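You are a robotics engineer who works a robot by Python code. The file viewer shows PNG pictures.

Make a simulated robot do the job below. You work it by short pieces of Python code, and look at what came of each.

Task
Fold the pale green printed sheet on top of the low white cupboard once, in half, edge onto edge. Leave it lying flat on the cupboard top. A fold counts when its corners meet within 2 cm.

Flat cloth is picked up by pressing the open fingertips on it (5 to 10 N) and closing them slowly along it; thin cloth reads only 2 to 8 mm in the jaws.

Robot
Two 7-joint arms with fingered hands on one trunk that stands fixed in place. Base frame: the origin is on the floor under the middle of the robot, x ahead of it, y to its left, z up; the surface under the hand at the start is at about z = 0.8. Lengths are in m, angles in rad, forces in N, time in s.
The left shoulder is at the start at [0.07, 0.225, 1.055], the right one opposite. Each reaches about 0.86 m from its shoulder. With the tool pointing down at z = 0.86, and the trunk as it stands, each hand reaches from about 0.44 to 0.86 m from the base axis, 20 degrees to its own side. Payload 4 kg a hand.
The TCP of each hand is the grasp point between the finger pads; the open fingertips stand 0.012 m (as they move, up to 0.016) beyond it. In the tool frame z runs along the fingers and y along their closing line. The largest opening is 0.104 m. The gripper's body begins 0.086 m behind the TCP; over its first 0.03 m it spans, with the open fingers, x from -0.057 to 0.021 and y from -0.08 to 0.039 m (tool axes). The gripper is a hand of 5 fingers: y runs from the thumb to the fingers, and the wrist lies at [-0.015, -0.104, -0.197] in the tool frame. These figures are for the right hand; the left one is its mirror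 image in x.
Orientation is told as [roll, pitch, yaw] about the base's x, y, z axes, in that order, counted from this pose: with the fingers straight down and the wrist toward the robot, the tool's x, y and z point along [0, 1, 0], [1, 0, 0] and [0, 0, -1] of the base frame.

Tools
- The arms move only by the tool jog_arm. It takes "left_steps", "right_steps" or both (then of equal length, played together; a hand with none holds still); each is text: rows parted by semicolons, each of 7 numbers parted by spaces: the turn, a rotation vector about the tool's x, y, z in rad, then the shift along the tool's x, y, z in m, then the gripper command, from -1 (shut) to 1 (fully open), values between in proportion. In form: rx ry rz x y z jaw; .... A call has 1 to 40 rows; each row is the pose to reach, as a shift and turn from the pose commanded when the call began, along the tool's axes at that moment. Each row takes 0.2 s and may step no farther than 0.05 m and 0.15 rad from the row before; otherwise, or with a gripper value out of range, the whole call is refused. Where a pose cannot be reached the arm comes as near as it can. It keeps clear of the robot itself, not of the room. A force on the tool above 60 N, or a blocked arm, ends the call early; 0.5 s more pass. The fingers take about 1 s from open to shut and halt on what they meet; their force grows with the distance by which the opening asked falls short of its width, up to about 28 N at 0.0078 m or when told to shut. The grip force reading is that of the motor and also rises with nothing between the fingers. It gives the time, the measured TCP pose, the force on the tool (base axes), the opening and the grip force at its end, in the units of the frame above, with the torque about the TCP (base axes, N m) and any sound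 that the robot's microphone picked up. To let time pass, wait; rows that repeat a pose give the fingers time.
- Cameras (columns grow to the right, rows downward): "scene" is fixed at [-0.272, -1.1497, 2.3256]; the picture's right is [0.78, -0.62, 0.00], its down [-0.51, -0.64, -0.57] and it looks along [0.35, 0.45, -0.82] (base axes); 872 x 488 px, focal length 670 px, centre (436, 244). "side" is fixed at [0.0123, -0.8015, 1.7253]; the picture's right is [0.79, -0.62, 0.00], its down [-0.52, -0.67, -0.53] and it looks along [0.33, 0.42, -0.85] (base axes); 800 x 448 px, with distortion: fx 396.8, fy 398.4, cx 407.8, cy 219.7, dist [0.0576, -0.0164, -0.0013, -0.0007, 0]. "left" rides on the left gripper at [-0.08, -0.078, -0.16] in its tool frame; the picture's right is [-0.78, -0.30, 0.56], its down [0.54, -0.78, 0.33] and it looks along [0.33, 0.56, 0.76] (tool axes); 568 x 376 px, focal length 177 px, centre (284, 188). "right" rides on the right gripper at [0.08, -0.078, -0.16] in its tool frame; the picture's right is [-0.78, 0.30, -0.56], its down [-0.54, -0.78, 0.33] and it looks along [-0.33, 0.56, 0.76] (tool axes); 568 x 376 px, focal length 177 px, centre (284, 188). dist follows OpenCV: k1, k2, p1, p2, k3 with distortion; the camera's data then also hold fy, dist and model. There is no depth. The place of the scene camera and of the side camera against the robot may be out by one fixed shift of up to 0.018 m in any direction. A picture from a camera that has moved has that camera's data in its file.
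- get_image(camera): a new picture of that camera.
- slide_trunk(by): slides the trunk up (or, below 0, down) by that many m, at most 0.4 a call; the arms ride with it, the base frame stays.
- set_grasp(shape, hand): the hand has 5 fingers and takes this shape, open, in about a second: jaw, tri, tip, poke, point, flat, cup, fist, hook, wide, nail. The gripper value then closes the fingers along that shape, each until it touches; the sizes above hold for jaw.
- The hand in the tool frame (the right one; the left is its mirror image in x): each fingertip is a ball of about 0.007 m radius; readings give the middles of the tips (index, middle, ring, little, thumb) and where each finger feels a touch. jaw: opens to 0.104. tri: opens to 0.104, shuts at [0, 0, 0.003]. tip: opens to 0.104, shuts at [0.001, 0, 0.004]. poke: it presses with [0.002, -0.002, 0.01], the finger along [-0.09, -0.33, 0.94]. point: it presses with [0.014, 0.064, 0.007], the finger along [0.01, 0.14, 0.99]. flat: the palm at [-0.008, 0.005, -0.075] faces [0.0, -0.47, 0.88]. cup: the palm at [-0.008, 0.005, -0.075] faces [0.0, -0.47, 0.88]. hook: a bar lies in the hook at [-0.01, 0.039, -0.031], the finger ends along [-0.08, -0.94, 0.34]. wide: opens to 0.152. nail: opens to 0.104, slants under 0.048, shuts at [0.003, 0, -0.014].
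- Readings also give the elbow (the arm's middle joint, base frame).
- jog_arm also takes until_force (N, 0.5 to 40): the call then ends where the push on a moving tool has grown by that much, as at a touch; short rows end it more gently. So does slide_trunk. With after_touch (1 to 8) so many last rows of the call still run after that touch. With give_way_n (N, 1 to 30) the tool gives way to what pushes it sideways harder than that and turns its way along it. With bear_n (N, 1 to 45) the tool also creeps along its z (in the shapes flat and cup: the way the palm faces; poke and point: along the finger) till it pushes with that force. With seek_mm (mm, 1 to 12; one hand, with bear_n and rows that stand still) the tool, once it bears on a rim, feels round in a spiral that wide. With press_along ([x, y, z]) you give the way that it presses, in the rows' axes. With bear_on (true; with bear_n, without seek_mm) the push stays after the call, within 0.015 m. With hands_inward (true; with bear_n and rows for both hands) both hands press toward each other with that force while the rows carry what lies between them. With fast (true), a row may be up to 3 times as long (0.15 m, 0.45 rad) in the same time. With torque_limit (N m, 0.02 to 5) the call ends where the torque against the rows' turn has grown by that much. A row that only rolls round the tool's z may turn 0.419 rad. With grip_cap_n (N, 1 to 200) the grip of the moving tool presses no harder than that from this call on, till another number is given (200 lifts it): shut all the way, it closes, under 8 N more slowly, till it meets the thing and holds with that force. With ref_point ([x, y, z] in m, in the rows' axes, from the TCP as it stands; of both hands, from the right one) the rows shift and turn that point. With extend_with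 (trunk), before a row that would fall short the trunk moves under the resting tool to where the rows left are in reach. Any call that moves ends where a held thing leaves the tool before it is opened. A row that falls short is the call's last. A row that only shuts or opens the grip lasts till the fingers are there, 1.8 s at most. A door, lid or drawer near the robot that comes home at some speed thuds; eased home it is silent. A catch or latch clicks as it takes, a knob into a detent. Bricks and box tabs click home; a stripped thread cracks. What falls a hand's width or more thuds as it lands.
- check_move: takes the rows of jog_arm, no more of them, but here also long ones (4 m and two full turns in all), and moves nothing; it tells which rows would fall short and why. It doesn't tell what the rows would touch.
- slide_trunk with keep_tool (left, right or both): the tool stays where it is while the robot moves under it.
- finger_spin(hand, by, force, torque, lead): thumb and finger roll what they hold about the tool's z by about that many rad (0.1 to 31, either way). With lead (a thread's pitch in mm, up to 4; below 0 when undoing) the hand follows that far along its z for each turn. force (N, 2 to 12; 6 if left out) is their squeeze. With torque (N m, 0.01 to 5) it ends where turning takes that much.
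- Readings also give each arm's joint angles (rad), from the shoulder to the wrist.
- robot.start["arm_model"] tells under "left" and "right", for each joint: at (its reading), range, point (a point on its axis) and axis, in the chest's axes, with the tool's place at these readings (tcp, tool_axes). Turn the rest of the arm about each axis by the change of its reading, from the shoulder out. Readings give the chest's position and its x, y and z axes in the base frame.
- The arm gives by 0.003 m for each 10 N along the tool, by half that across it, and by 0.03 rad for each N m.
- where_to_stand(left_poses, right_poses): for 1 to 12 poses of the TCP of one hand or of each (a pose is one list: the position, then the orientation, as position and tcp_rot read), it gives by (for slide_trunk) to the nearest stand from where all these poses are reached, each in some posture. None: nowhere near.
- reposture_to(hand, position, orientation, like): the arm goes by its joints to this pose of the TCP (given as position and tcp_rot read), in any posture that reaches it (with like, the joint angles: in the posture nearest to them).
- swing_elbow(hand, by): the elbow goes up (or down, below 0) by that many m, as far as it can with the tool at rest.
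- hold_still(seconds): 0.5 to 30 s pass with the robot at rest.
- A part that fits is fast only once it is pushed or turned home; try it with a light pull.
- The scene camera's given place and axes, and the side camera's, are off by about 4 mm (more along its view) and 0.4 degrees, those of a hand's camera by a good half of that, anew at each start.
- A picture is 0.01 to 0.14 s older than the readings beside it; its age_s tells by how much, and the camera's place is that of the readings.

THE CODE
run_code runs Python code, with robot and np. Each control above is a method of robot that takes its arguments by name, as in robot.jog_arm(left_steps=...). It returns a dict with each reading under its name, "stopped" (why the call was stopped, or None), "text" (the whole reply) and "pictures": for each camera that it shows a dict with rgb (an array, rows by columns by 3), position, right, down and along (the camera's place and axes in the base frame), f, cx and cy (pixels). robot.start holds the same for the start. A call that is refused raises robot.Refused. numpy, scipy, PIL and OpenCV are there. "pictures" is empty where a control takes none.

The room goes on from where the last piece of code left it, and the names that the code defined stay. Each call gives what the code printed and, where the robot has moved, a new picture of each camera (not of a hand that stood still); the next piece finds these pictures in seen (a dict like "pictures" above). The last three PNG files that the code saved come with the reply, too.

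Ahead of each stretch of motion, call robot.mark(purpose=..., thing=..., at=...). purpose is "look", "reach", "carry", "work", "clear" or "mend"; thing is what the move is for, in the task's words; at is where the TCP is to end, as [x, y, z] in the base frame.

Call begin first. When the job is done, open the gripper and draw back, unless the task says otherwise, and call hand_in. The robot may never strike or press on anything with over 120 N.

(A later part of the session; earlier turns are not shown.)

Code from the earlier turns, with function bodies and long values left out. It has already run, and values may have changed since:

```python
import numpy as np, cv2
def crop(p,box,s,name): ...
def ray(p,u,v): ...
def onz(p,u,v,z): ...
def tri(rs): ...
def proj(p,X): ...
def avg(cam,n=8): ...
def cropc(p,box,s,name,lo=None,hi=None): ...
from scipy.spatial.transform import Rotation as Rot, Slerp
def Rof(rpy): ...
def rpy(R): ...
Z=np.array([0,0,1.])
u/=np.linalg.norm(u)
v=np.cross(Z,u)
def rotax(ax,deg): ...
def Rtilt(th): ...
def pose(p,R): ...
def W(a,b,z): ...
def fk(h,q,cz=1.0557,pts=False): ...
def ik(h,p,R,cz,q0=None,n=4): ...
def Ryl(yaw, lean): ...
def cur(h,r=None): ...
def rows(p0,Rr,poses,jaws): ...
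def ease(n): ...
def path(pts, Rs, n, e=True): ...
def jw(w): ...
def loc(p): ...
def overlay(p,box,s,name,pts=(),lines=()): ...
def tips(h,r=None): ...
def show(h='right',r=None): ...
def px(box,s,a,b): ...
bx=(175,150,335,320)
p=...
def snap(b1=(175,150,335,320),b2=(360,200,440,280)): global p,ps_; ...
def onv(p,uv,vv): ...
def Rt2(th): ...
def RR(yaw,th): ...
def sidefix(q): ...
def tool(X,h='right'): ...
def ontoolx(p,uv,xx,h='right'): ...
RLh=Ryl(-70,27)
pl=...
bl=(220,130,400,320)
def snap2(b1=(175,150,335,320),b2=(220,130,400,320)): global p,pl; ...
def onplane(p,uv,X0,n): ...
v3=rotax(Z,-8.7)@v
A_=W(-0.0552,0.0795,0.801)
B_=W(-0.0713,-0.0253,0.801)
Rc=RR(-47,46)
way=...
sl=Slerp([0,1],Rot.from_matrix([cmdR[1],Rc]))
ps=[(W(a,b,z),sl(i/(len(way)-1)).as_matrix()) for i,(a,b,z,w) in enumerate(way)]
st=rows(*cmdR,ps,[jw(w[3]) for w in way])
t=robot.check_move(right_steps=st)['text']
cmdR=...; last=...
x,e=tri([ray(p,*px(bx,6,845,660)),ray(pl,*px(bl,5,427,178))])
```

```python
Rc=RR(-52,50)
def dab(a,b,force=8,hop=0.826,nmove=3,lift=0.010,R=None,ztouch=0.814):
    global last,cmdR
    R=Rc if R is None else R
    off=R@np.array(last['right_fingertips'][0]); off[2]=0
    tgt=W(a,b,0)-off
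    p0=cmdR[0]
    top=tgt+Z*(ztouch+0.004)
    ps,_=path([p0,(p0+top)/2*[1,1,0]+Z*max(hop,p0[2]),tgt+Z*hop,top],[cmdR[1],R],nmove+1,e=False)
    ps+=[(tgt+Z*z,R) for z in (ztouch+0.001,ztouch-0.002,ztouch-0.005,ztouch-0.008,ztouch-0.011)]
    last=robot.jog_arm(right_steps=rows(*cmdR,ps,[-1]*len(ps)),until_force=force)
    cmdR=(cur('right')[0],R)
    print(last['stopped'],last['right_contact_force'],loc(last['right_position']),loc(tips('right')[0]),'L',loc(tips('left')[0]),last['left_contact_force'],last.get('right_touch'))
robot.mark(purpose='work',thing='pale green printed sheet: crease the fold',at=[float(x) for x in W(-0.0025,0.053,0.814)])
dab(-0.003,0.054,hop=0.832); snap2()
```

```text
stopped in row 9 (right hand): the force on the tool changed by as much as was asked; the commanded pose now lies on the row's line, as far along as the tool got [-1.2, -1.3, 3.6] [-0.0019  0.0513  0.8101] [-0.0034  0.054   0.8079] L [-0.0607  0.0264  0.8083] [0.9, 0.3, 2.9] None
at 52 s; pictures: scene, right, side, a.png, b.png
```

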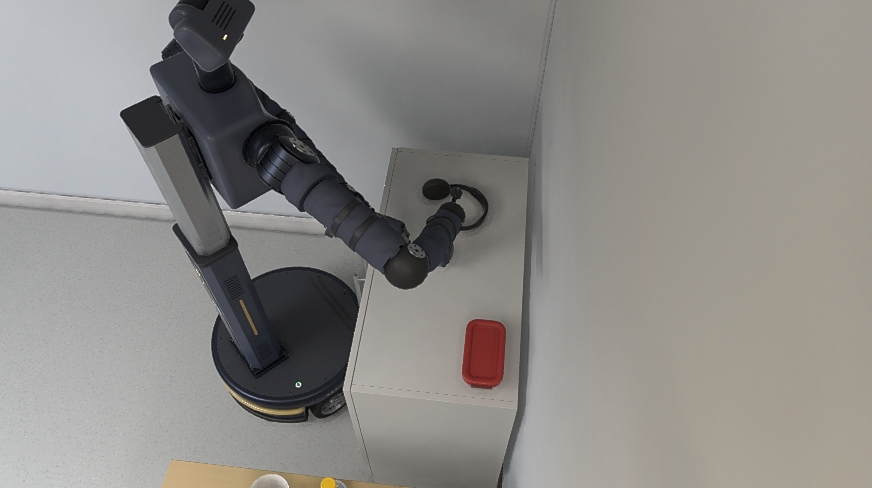

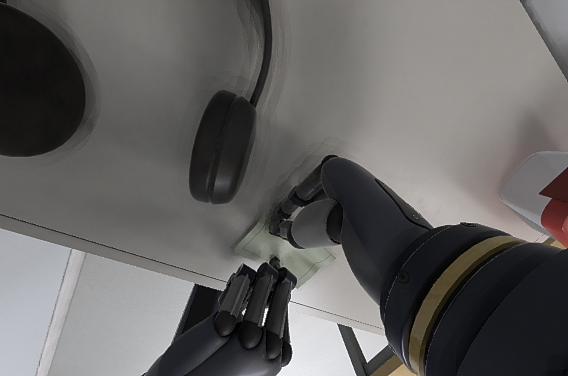

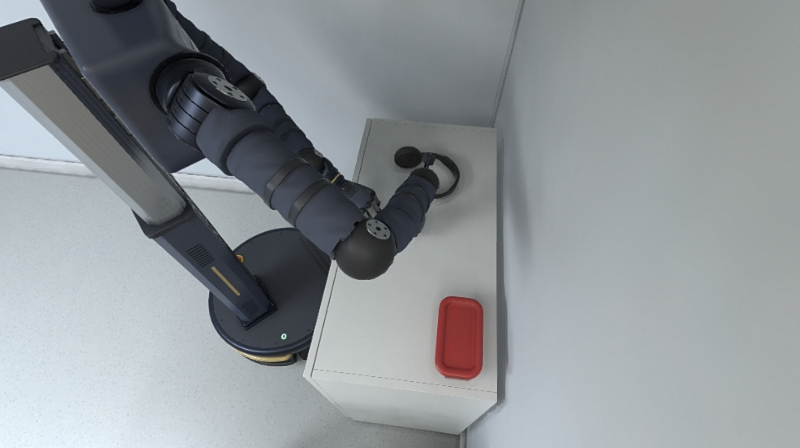

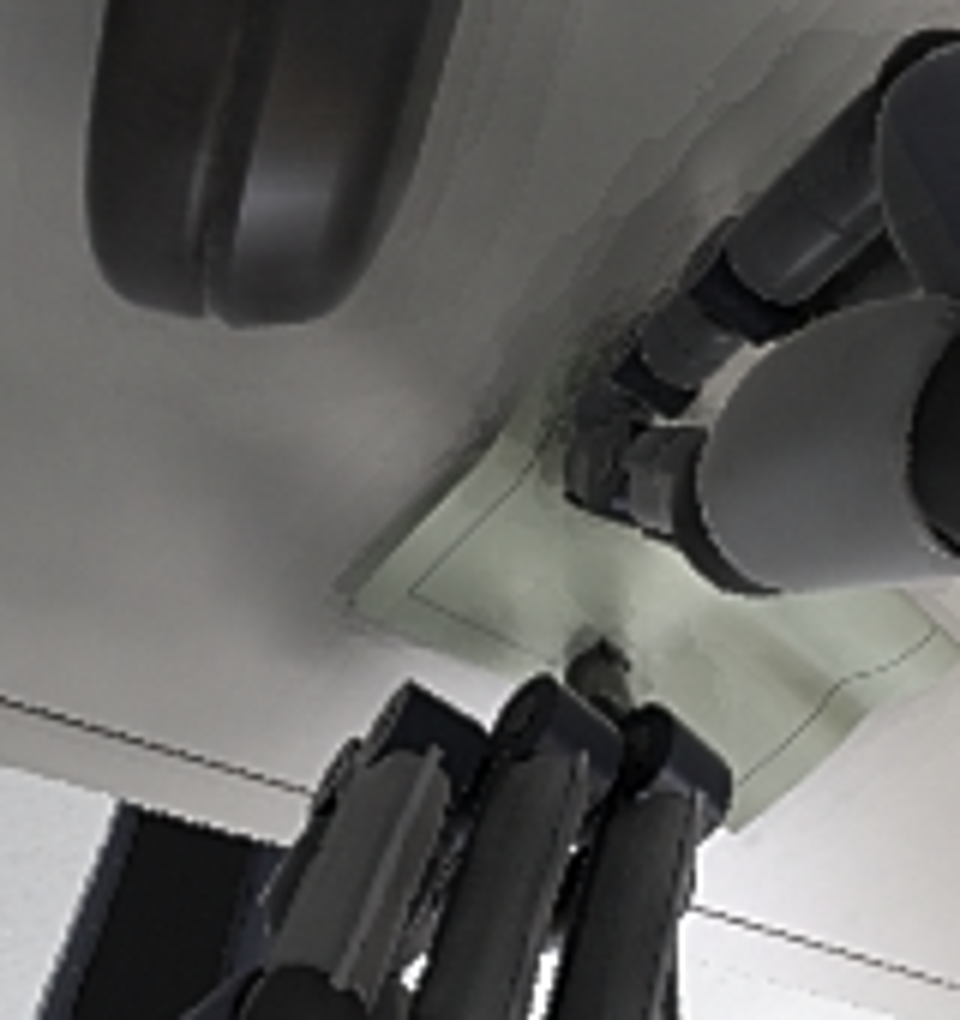

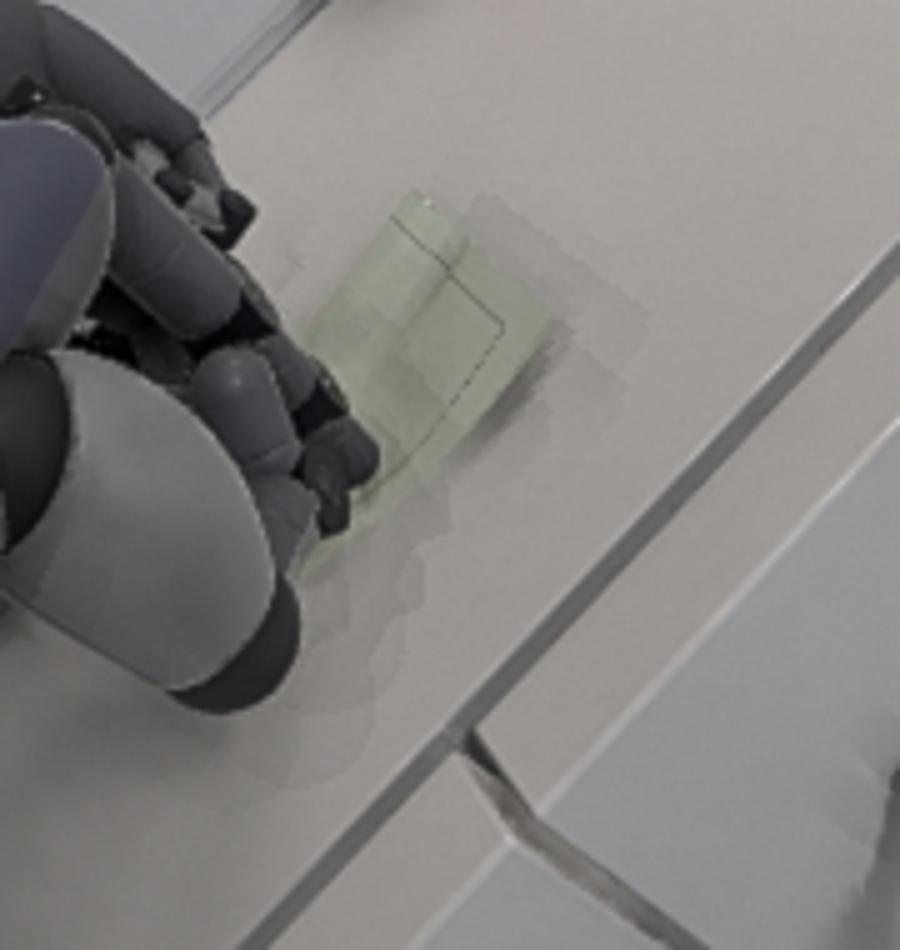

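```python
robot.mark(purpose='work',thing='pale green printed sheet: crease the fold',at=[float(x) for x in W(-0.010,0.008,0.812)])
dab(-0.006,0.033,hop=0.826,ztouch=0.813)
dab(-0.010,0.012,hop=0.826,ztouch=0.813)
snap2(b1=(200,150,360,320))
```

```text
stopped in row 9 (right hand): the force on the tool changed by as much as was asked; the commanded pose now lies on the row's line, as far along as the tool got [-0.2, -0.3, 3.8] [-0.0036  0.0307  0.8085] [-0.0053  0.0348  0.8063] L [-0.059   0.0249  0.8067] [0.9, 0.5, 3.6] None
stopped in row 9 (right hand): the force on the tool changed by as much as was asked; the commanded pose now lies on the row's line, as far along as the tool got [-0.9, 0.0, 4.0] [-0.0081  0.0087  0.8081] [-0.0109  0.0121  0.8069] L [-0.0494  0.0216  0.8059] [0.2, -1.3, 4.5] None
at 58 s; pictures: scene, right, side, a.png, b.png
```

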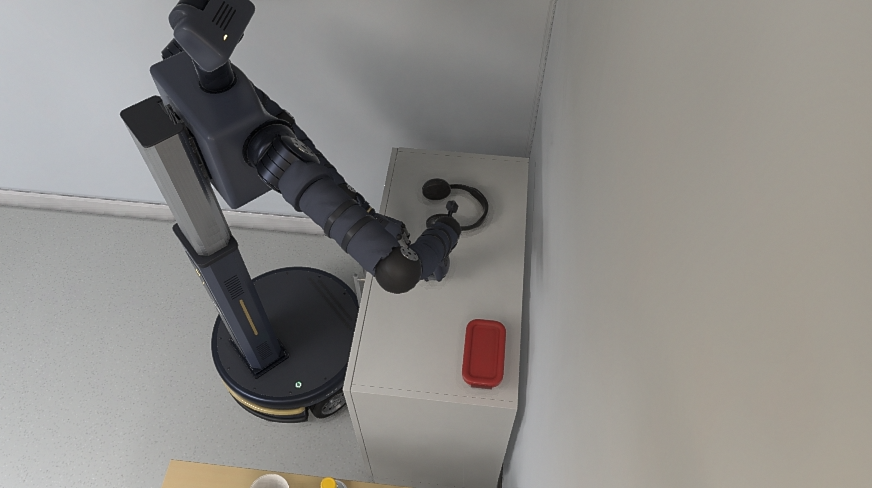

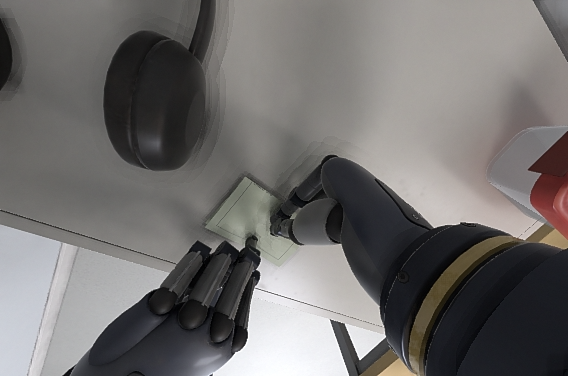

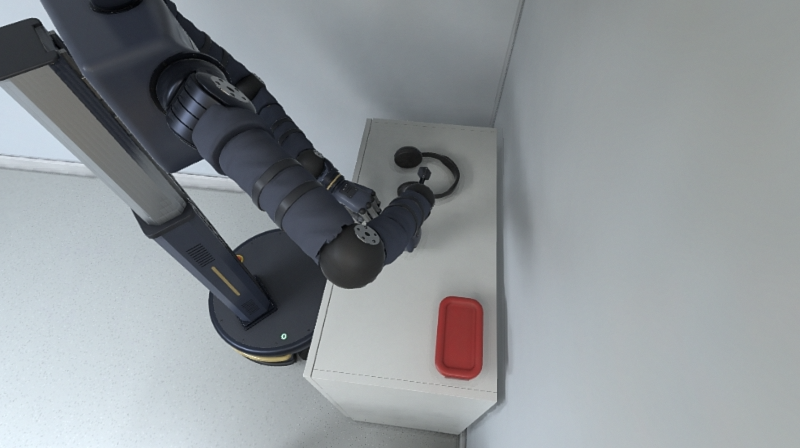

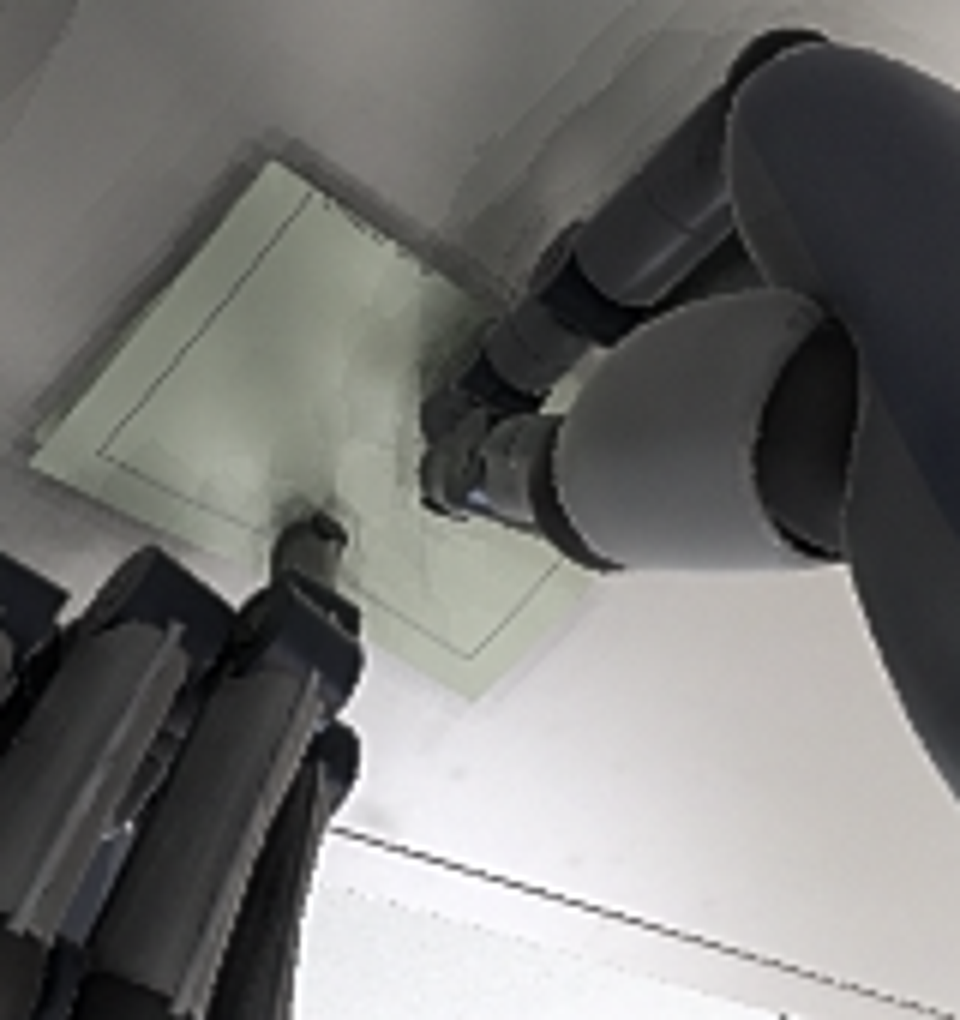

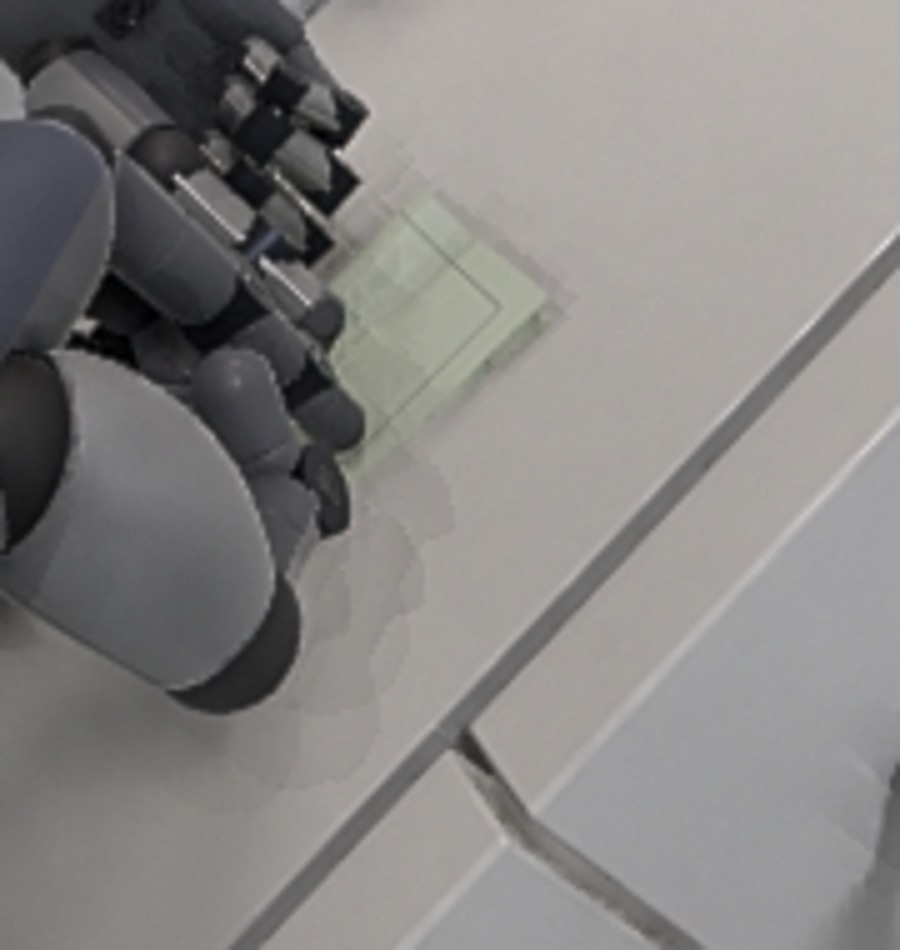

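```python
b4=(200,150,360,320)
x,e=tri([ray(p,*px(b4,6,473,700)),ray(pl,*px(bl,5,548,298))]); print('C',loc(x),e)
for z in (0.802,0.806,0.81):
    print(z,'B',loc(onz(pl,*px(bl,5,556,313),z)),'D',loc(onz(p,*px(b4,6,30,465),z)),'crestL',loc(onz(p,*px(b4,6,272,160),z)),'crestM',loc(onz(p,*px(b4,6,490,315),z)),'crestR',loc(onz(pl,*px(bl,5,428,195),z)))
show('both')
```

```text
C [-0.0698 -0.0268  0.8048] [0.0012, 0.0012]
0.802 B [-0.0707 -0.0269  0.802 ] D [-0.0531  0.0749  0.802 ] crestL [0.0189 0.0611 0.802 ] crestM [0.0096 0.0143 0.802 ] crestR [ 0.0122 -0.0451  0.802 ]
0.806 B [-0.0759 -0.0252  0.806 ] D [-0.05    0.0749  0.806 ] crestL [0.0202 0.0614 0.806 ] crestM [0.0112 0.0157 0.806 ] crestR [ 0.0041 -0.0428  0.806 ]
0.81 B [-0.0811 -0.0236  0.81  ] D [-0.047   0.0748  0.81  ] crestL [0.0215 0.0617 0.81  ] crestM [0.0127 0.0171 0.81  ] crestR [-0.0041 -0.0405  0.81  ]
stopped stopped in row 9 (right hand): the force on the tool changed by as much as was asked; the commanded pose now lies on the row's line, as far along as the tool got t 57.7
left_position: [0.2761, -0.3114, 0.8078]
left_tcp_rot: [-0.001, -0.471, -1.224]
left_contact_force: [0.2, -1.3, 4.5]
left_still pressing with: 4
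left_wrist_torque: [-0.02, 0.0, -0.03]
left_gripper_width: 0.0002
left_grasp_force: 0.0
left_shape: poke
left_fingertips: [[-0.0013, 0.005, 0.0047], [0.0089, -0.0041, -0.0468], [0.0251, -0.007, -0.056], [0.0376, -0.008, -0.0608], [-0.0059, -0.0033, -0.0411]]
left_joint angles: [0.485, -0.091, -1.595, 1.454, -0.168, -0.541, 0.745]
left_elbow: [0.2244, 0.174, 0.9648]
right_position: [0.2984, -0.3557, 0.8081]
right_tcp_rot: [0.013, 0.869, -0.901]
right_contact_force: [-0.9, 0.0, 4.0]
right_wrist_torque: [0.03, 0.0, -0.01]
right_gripper_width: 0.0
right_grasp_force: 7.2
right_shape: tip
right_fingertips: [[0.003, -0.0012, 0.0033], [-0.0086, -0.002, -0.0593], [-0.0249, -0.0046, -0.0651], [-0.0369, -0.0061, -0.0697], [-0.0034, -0.0079, 0.0045]]
right_joint angles: [0.634, 1.417, -1.342, 1.871, 1.454, -0.988, 1.316]
right_elbow: [0.117, -0.5505, 1.2002]
right joints allow a turn about the tool's z of: [2.618, -2.793]
stopped in row 9 (right hand): the force on the tool changed by as much as was asked; the commanded pose now lies on the row's line, as far along as the tool got
left loc [-0.0547  0.0257  0.8078] tips [[-0.0494, 0.0216, 0.8059], [-0.0728, 0.045, 0.8476], [-0.0715, 0.0625, 0.8545], [-0.0685, 0.075, 0.8583], [-0.0766, 0.0303, 0.8429]]
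right loc [-0.0081  0.0087  0.8081] tips [[-0.0109, 0.0121, 0.8069], [0.0339, -0.0071, 0.8478], [0.0341, -0.0236, 0.8534], [0.0347, -0.0359, 0.8574], [-0.0171, 0.0066, 0.8112]]
at 58 s; pictures: none, as the robot has not moved
```

```python
robot.mark(purpose='work',thing='pale green printed sheet: crease the fold',at=[float(x) for x in W(-0.003,-0.032,0.81)])
L0=loc(tips('left')[0])
dab(0.001,-0.003,hop=0.824,ztouch=0.812)
d=loc(tips('left')[0])-L0
dab(-0.0035+d[0],-0.027+d[1],hop=0.824,ztouch=0.812)
snap2(b1=(160,130,320,300))
```

```text
stopped in row 9 (right hand): the force on the tool changed by as much as was asked; the commanded pose now lies on the row's line, as far along as the tool got [-0.3, 0.4, 4.1] [ 0.0033 -0.0078  0.8083] [ 0.0005 -0.0043  0.8071] L [-0.0624  0.0255  0.8079] [0.0, 0.8, 3.1] None
stopped in row 9 (right hand): the force on the tool changed by as much as was asked; the commanded pose now lies on the row's line, as far along as the tool got [0.3, -1.1, 3.7] [-0.0142 -0.0257  0.8077] [-0.017  -0.0223  0.8065] L [-0.0517  0.0231  0.806 ] [-0.6, 0.1, 3.1] None
at 63 s; pictures: scene, right, side, a.png, b.png
```

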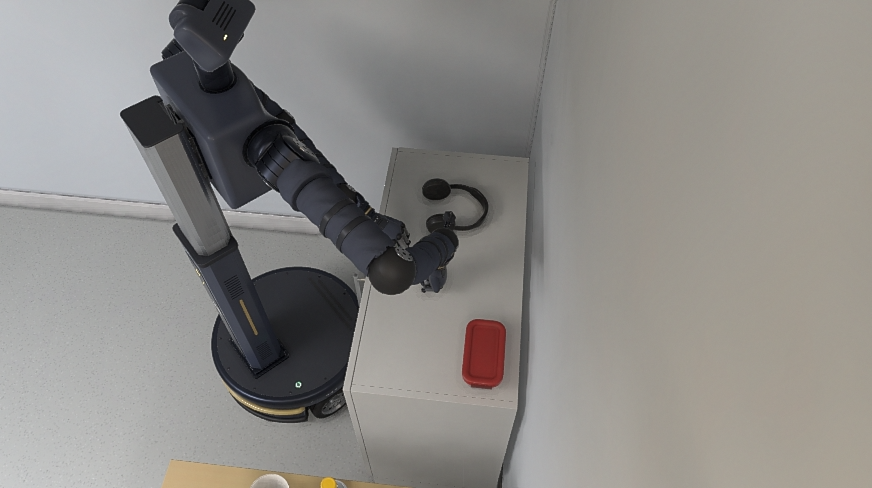

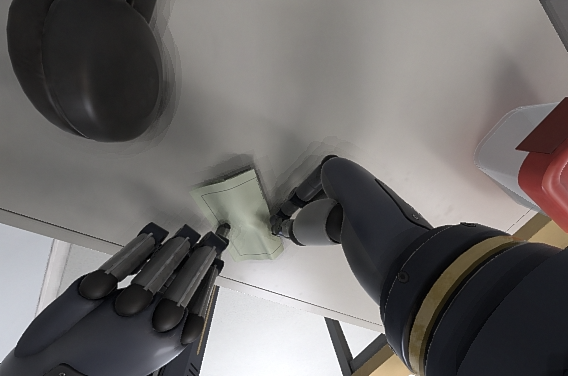

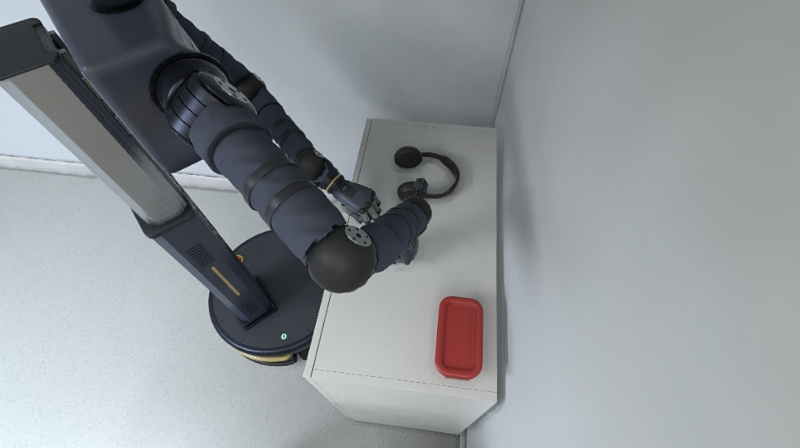

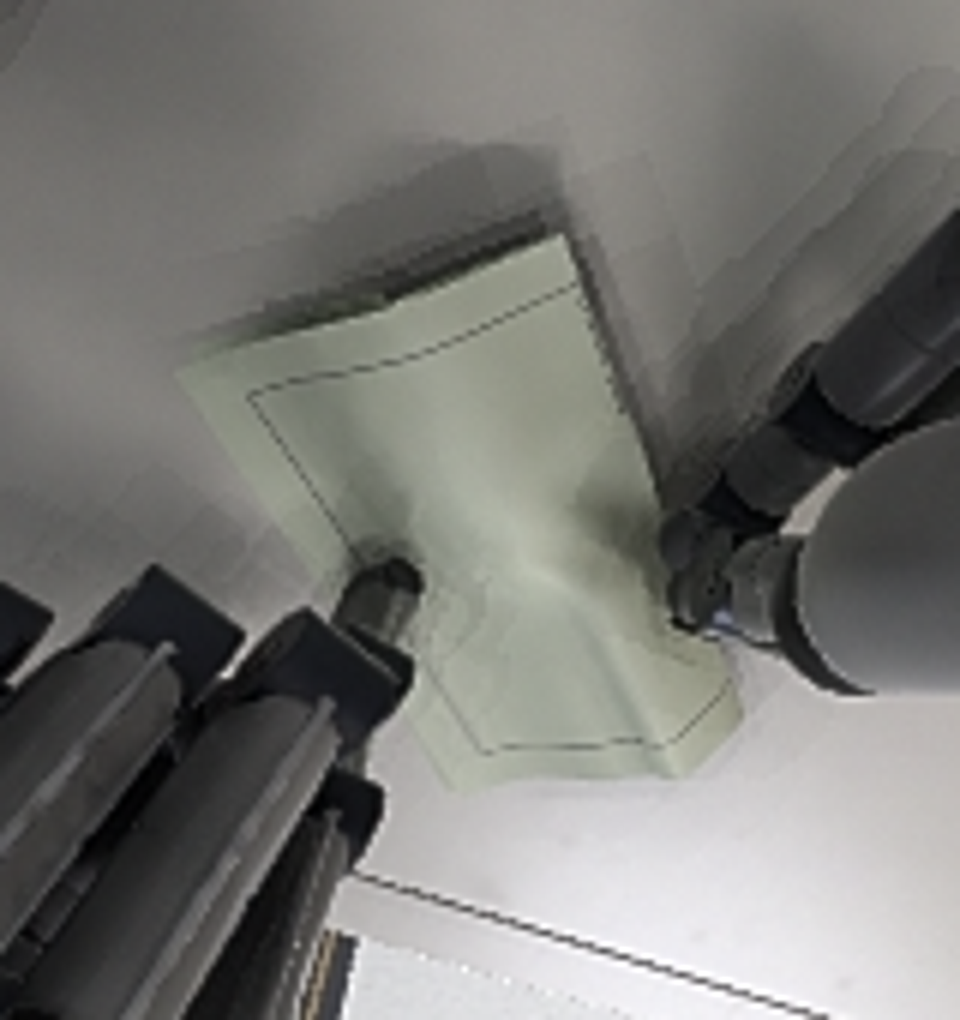

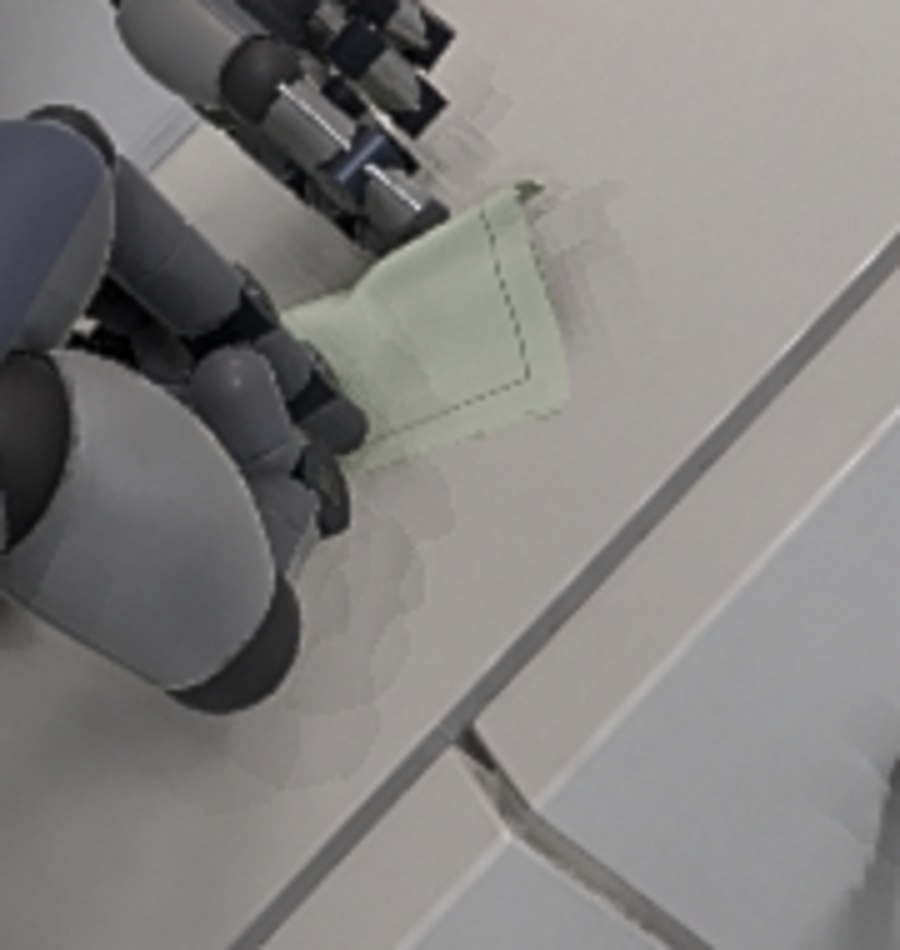

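```python
b5=(160,130,320,300)
for n,(a,b) in dict(C=((455,795),(570,402)),peak=((680,778),(515,187)),crestR=((742,715),(545,187))).items():
    x,e=tri([ray(p,*px(b5,6,*a)),ray(pl,*px(bl,5,*b))]); print(n,loc(x),e)
print('D',loc(onz(p,*px(b5,6,177,372),0.803)),'crestL',loc(onz(p,*px(b5,6,563,233),0.81)))
robot.mark(purpose='mend',thing='pale green printed sheet: ease off the arched side',at=[float(x) for x in W(-0.008,-0.026,0.845)])
ps,_=path([cmdR[0],cmdR[0]+0.02*Z+0.004*u,W(-0.008,-0.026,0.845)],[Rc,Rc],5)
last=robot.jog_arm(right_steps=rows(*cmdR,ps,[-1]*5)); cmdR=ps[-1]; show('both'); snap2(b1=(160,130,320,300))
```

```text
C [-0.0918 -0.0097  0.8003] [0.0019, 0.0019]
peak [-0.0553 -0.0405  0.8194] [0.002, 0.002]
crestR [-0.0458 -0.05    0.8081] [0.0019, 0.0019]
D [-0.0241  0.0692  0.803 ] crestL [0.0271 0.0251 0.81  ]
stopped None t 64.9
left_position: [0.2757, -0.3121, 0.8083]
left_tcp_rot: [-0.001, -0.472, -1.223]
left_contact_force: [-0.6, 0.0, 4.8]
left_still pressing with: 4
left_wrist_torque: [-0.01, 0.0, 0.0]
left_gripper_width: 0.0002
left_grasp_force: 0.1
left_shape: poke
left_fingertips: [[-0.0016, 0.0008, 0.0028], [0.0089, -0.0041, -0.0468], [0.0251, -0.007, -0.056], [0.0376, -0.008, -0.0608], [-0.0059, -0.0033, -0.0411]]
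left_touch: [[-0.0018, -0.0016, 0.0091], -, -, -, -]
left_joint angles: [0.485, -0.091, -1.593, 1.456, -0.162, -0.543, 0.74]
left_elbow: [0.2196, 0.1728, 0.9645]
right_position: [0.2735, -0.3819, 0.8444]
right_tcp_rot: [0.009, 0.868, -0.903]
right_contact_force: [-0.7, -0.1, 0.6]
right_wrist_torque: [0.0, -0.01, 0.03]
right_gripper_width: 0.0
right_grasp_force: 6.8
right_shape: tip
right_fingertips: [[0.0029, 0.0016, 0.0038], [-0.009, -0.0026, -0.0576], [-0.0253, -0.0058, -0.0644], [-0.0369, -0.0061, -0.0697], [-0.0044, -0.0082, 0.0044]]
right_joint angles: [0.611, 1.569, -1.307, 1.955, 1.531, -0.984, 1.243]
right_elbow: [0.0865, -0.5548, 1.2412]
right joints allow a turn about the tool's z of: [2.618, -2.967]
left loc [-0.0545  0.0249  0.8083] tips [[-0.0535, 0.0226, 0.8062], [-0.0727, 0.0442, 0.8481], [-0.0714, 0.0617, 0.855], [-0.0684, 0.0742, 0.8588], [-0.0764, 0.0295, 0.8434]]
right loc [-0.0084 -0.0275  0.8444] tips [[-0.0097, -0.0243, 0.8407], [0.032, -0.0432, 0.8836], [0.0325, -0.0598, 0.8903], [0.0345, -0.0719, 0.8939], [-0.0176, -0.0305, 0.8478]]
at 65 s; pictures: scene, right, side, a.png, b.png
```

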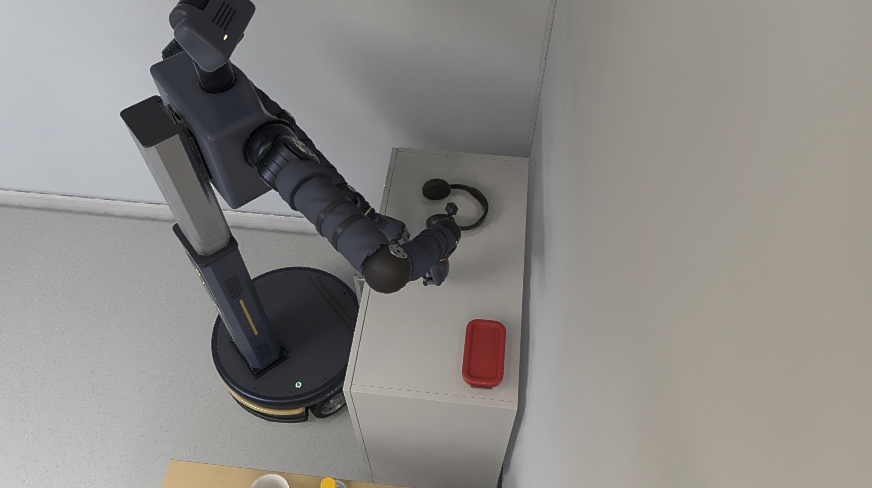

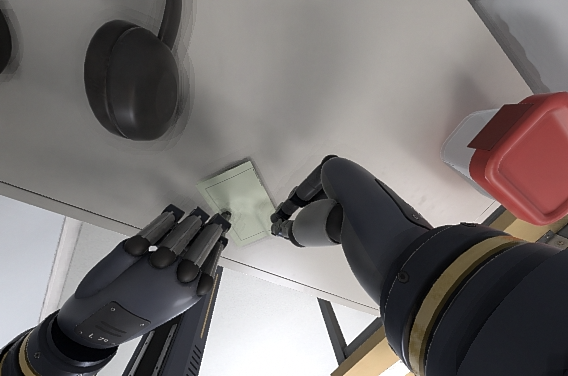

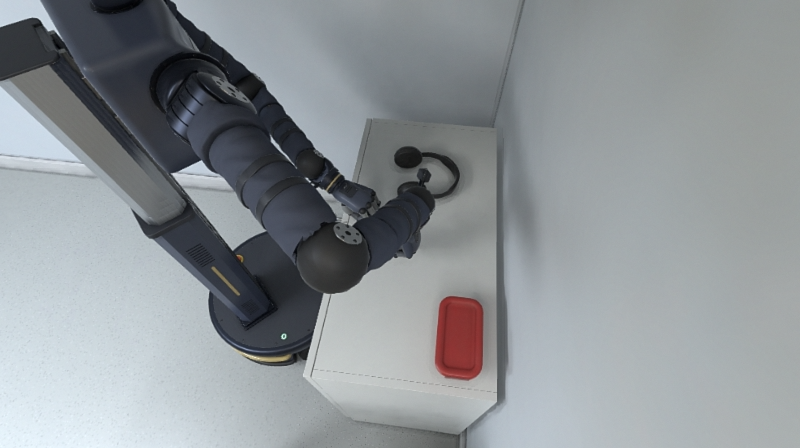

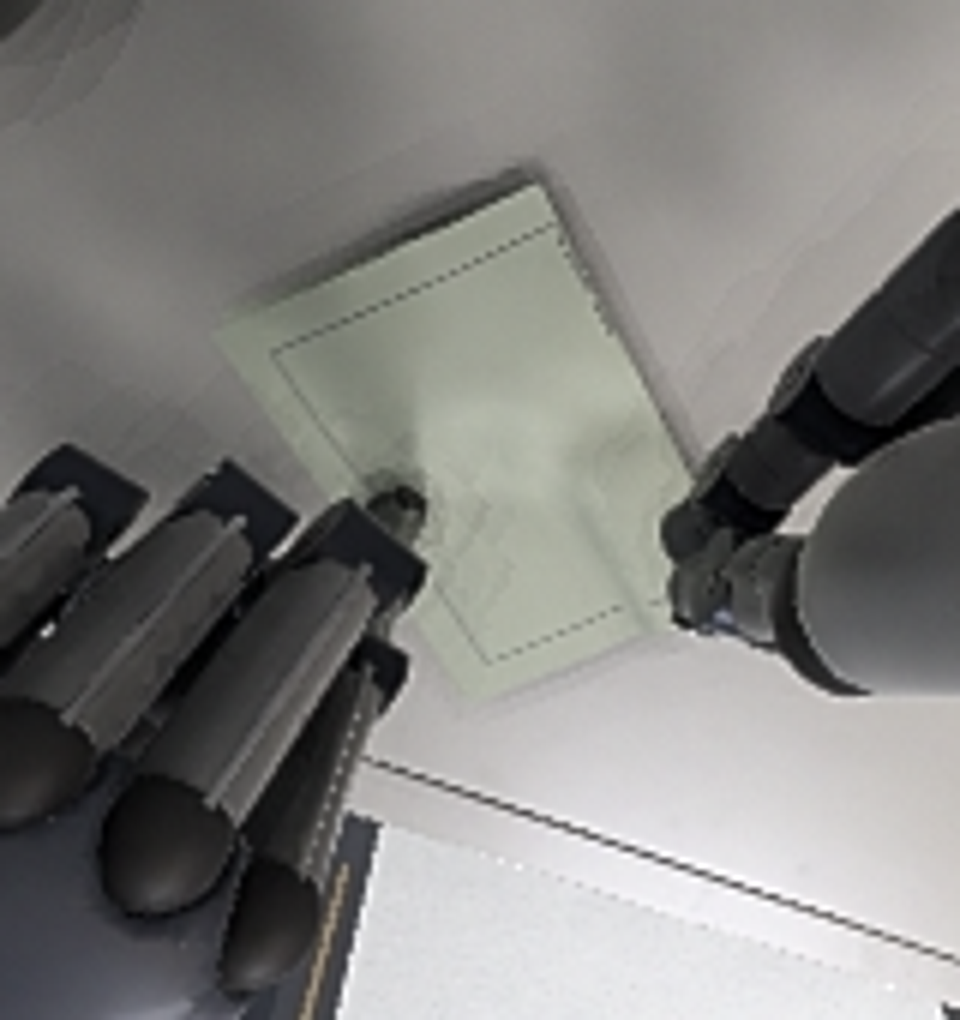

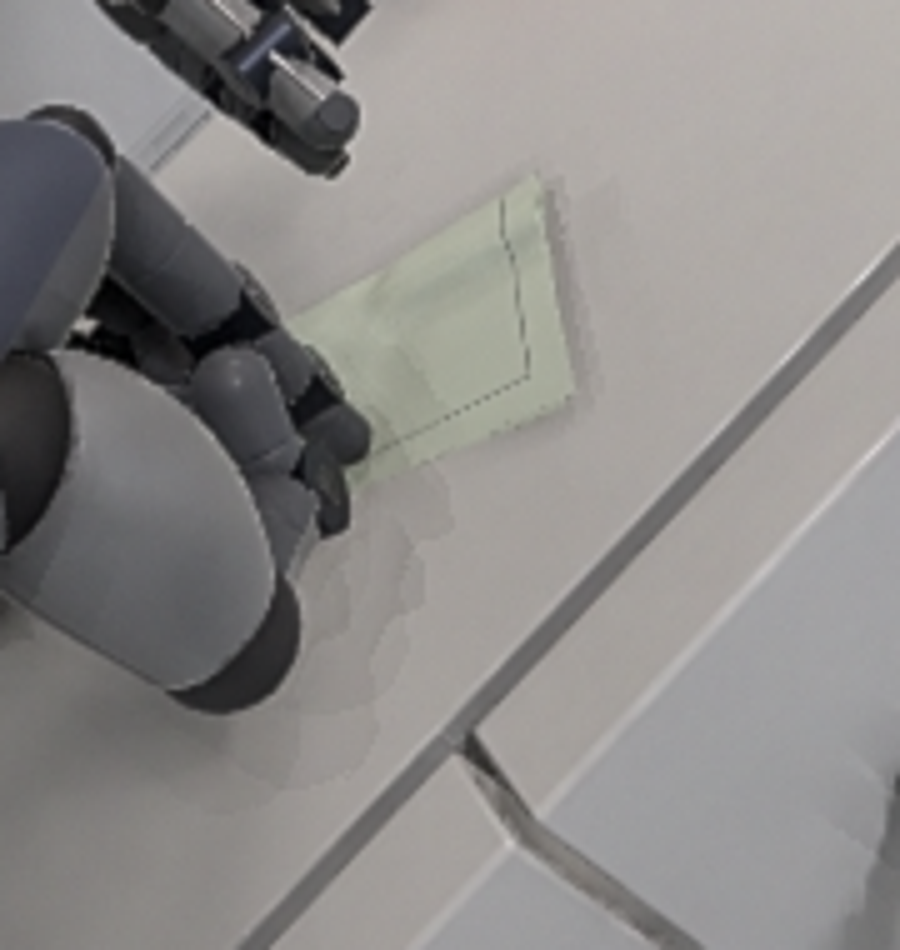

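```python
robot.mark(purpose='clear',thing='pale green printed sheet',at=[float(x) for x in W(-0.058,0.028,0.85)])
cmdL=(cur('left')[0]-0.001*Z,RLh)
ps,_=path([cmdL[0],cmdL[0]+0.02*Z,W(-0.058,0.028,0.85)],[RLh,RLh],7)
last=robot.jog_arm(left_steps=rows(*cmdL,ps,[1]*7)); cmdL=ps[-1]; show('left'); snap2(b1=(160,130,320,300))
```

```text
stopped None t 66.8
left_position: [0.2751, -0.3051, 0.8508]
left_tcp_rot: [-0.001, -0.469, -1.224]
left_contact_force: [-0.1, -0.2, 0.3]
left_wrist_torque: [0.02, 0.02, 0.02]
left_gripper_width: 0.0002
left_grasp_force: 0.0
left_shape: poke
left_fingertips: [[-0.0029, 0.0016, 0.0031], [0.0089, -0.0041, -0.0468], [0.0251, -0.007, -0.056], [0.0376, -0.008, -0.0608], [-0.0059, -0.0033, -0.0411]]
left_joint angles: [0.539, -0.073, -1.588, 1.597, -0.08, -0.667, 0.705]
left_elbow: [0.2362, 0.1811, 0.9703]
left joints allow a turn about the tool's z of: [0.873, -0.175]
left loc [-0.0597  0.0296  0.8508] tips [[-0.0585, 0.0258, 0.8488], [-0.0778, 0.0488, 0.8907], [-0.0764, 0.0663, 0.8976], [-0.0735, 0.0789, 0.9014], [-0.0816, 0.0342, 0.886]]
at 67 s; pictures: scene, left, side, a.png, b.png
```

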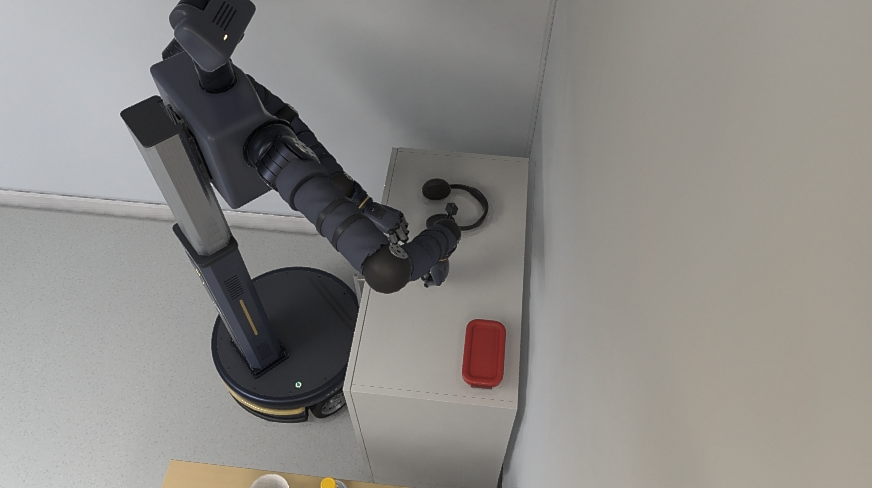

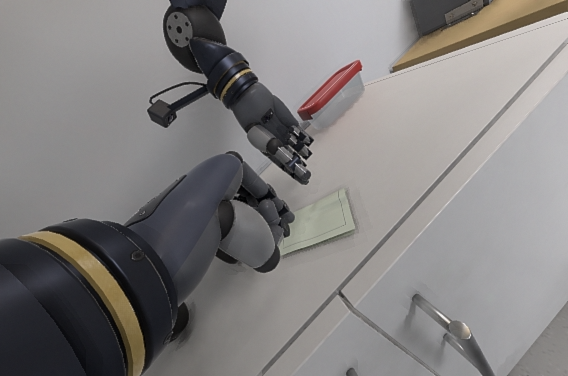

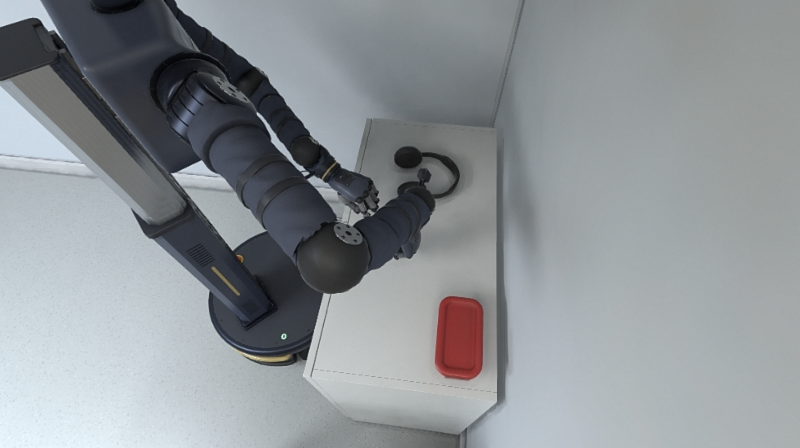

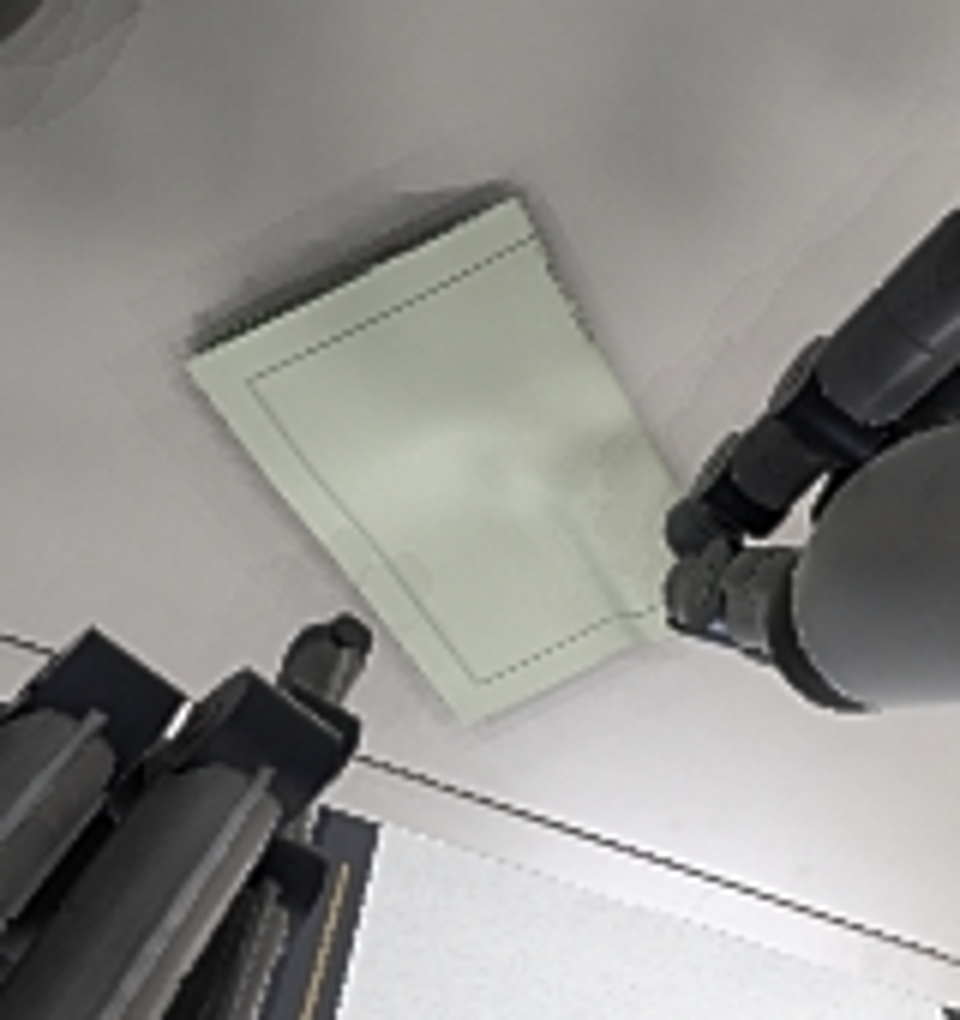

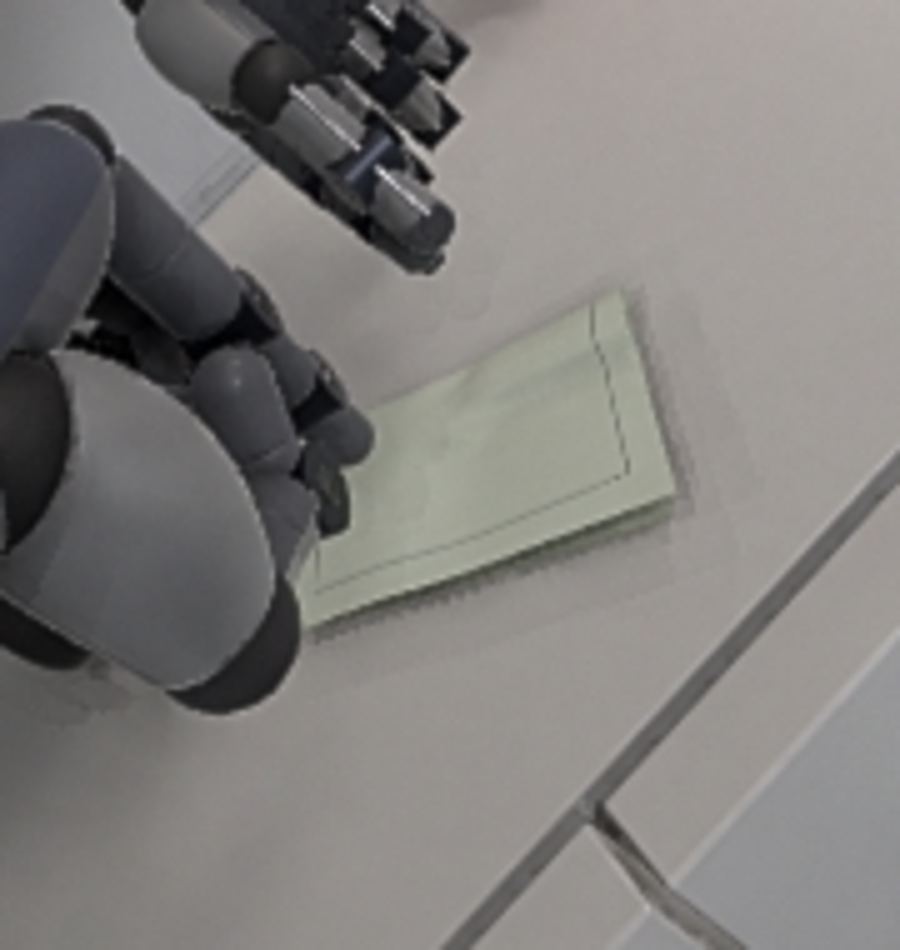

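```python
def line_hit(pa,q1,q2,pb,q):
    o,d1=ray(pa,*q1); _,d2=ray(pa,*q2); n=np.cross(d1,d2); return onplane(pb,q,o,n)
x,e=tri([ray(p,*px(b5,6,470,728)),ray(pl,*px(bl,5,677,495))]); print('C',loc(x),e)
print('B',loc(onz(pl,*px(bl,5,672,515),0.801)))
print('D',loc(line_hit(pl,px(bl,5,450,577),px(bl,5,305,628),p,px(b5,6,187,362))))
x,e=tri([ray(p,*px(b5,6,247,383)),ray(pl,*px(bl,5,314,595))]); print('frameD',loc(x),e)
x,e=tri([ray(p,*px(b5,6,478,685)),ray(pl,*px(bl,5,630,473))]); print('frameC',loc(x),e)
print('crestL',loc(line_hit(pl,px(bl,5,470,368),px(bl,5,378,408),p,px(b5,6,516,197))))
print('crestM',loc(line_hit(pl,px(bl,5,470,368),px(bl,5,378,408),p,px(b5,6,610,370))))
pla=avg('left',6); pra=avg('right',6)
cropc(pla,(270,178,365,268),11,'b.png',70,185); cropc(pra,(180,150,290,260),9,'a.png',40,200)
```

```text
C [-0.0954 -0.0135  0.8066] [0.0008, 0.0008]
B [-0.0932 -0.0097  0.801 ]
D [-0.0351  0.0713  0.806 ]
frameD [-0.0334  0.0608  0.8084] [0.0012, 0.0012]
frameC [-0.0832 -0.011   0.8071] [0.0002, 0.0002]
crestL [0.0232 0.0293 0.8042]
crestM [-0.0015 -0.0032  0.8034]
at 70 s; pictures: b.png, a.png
```

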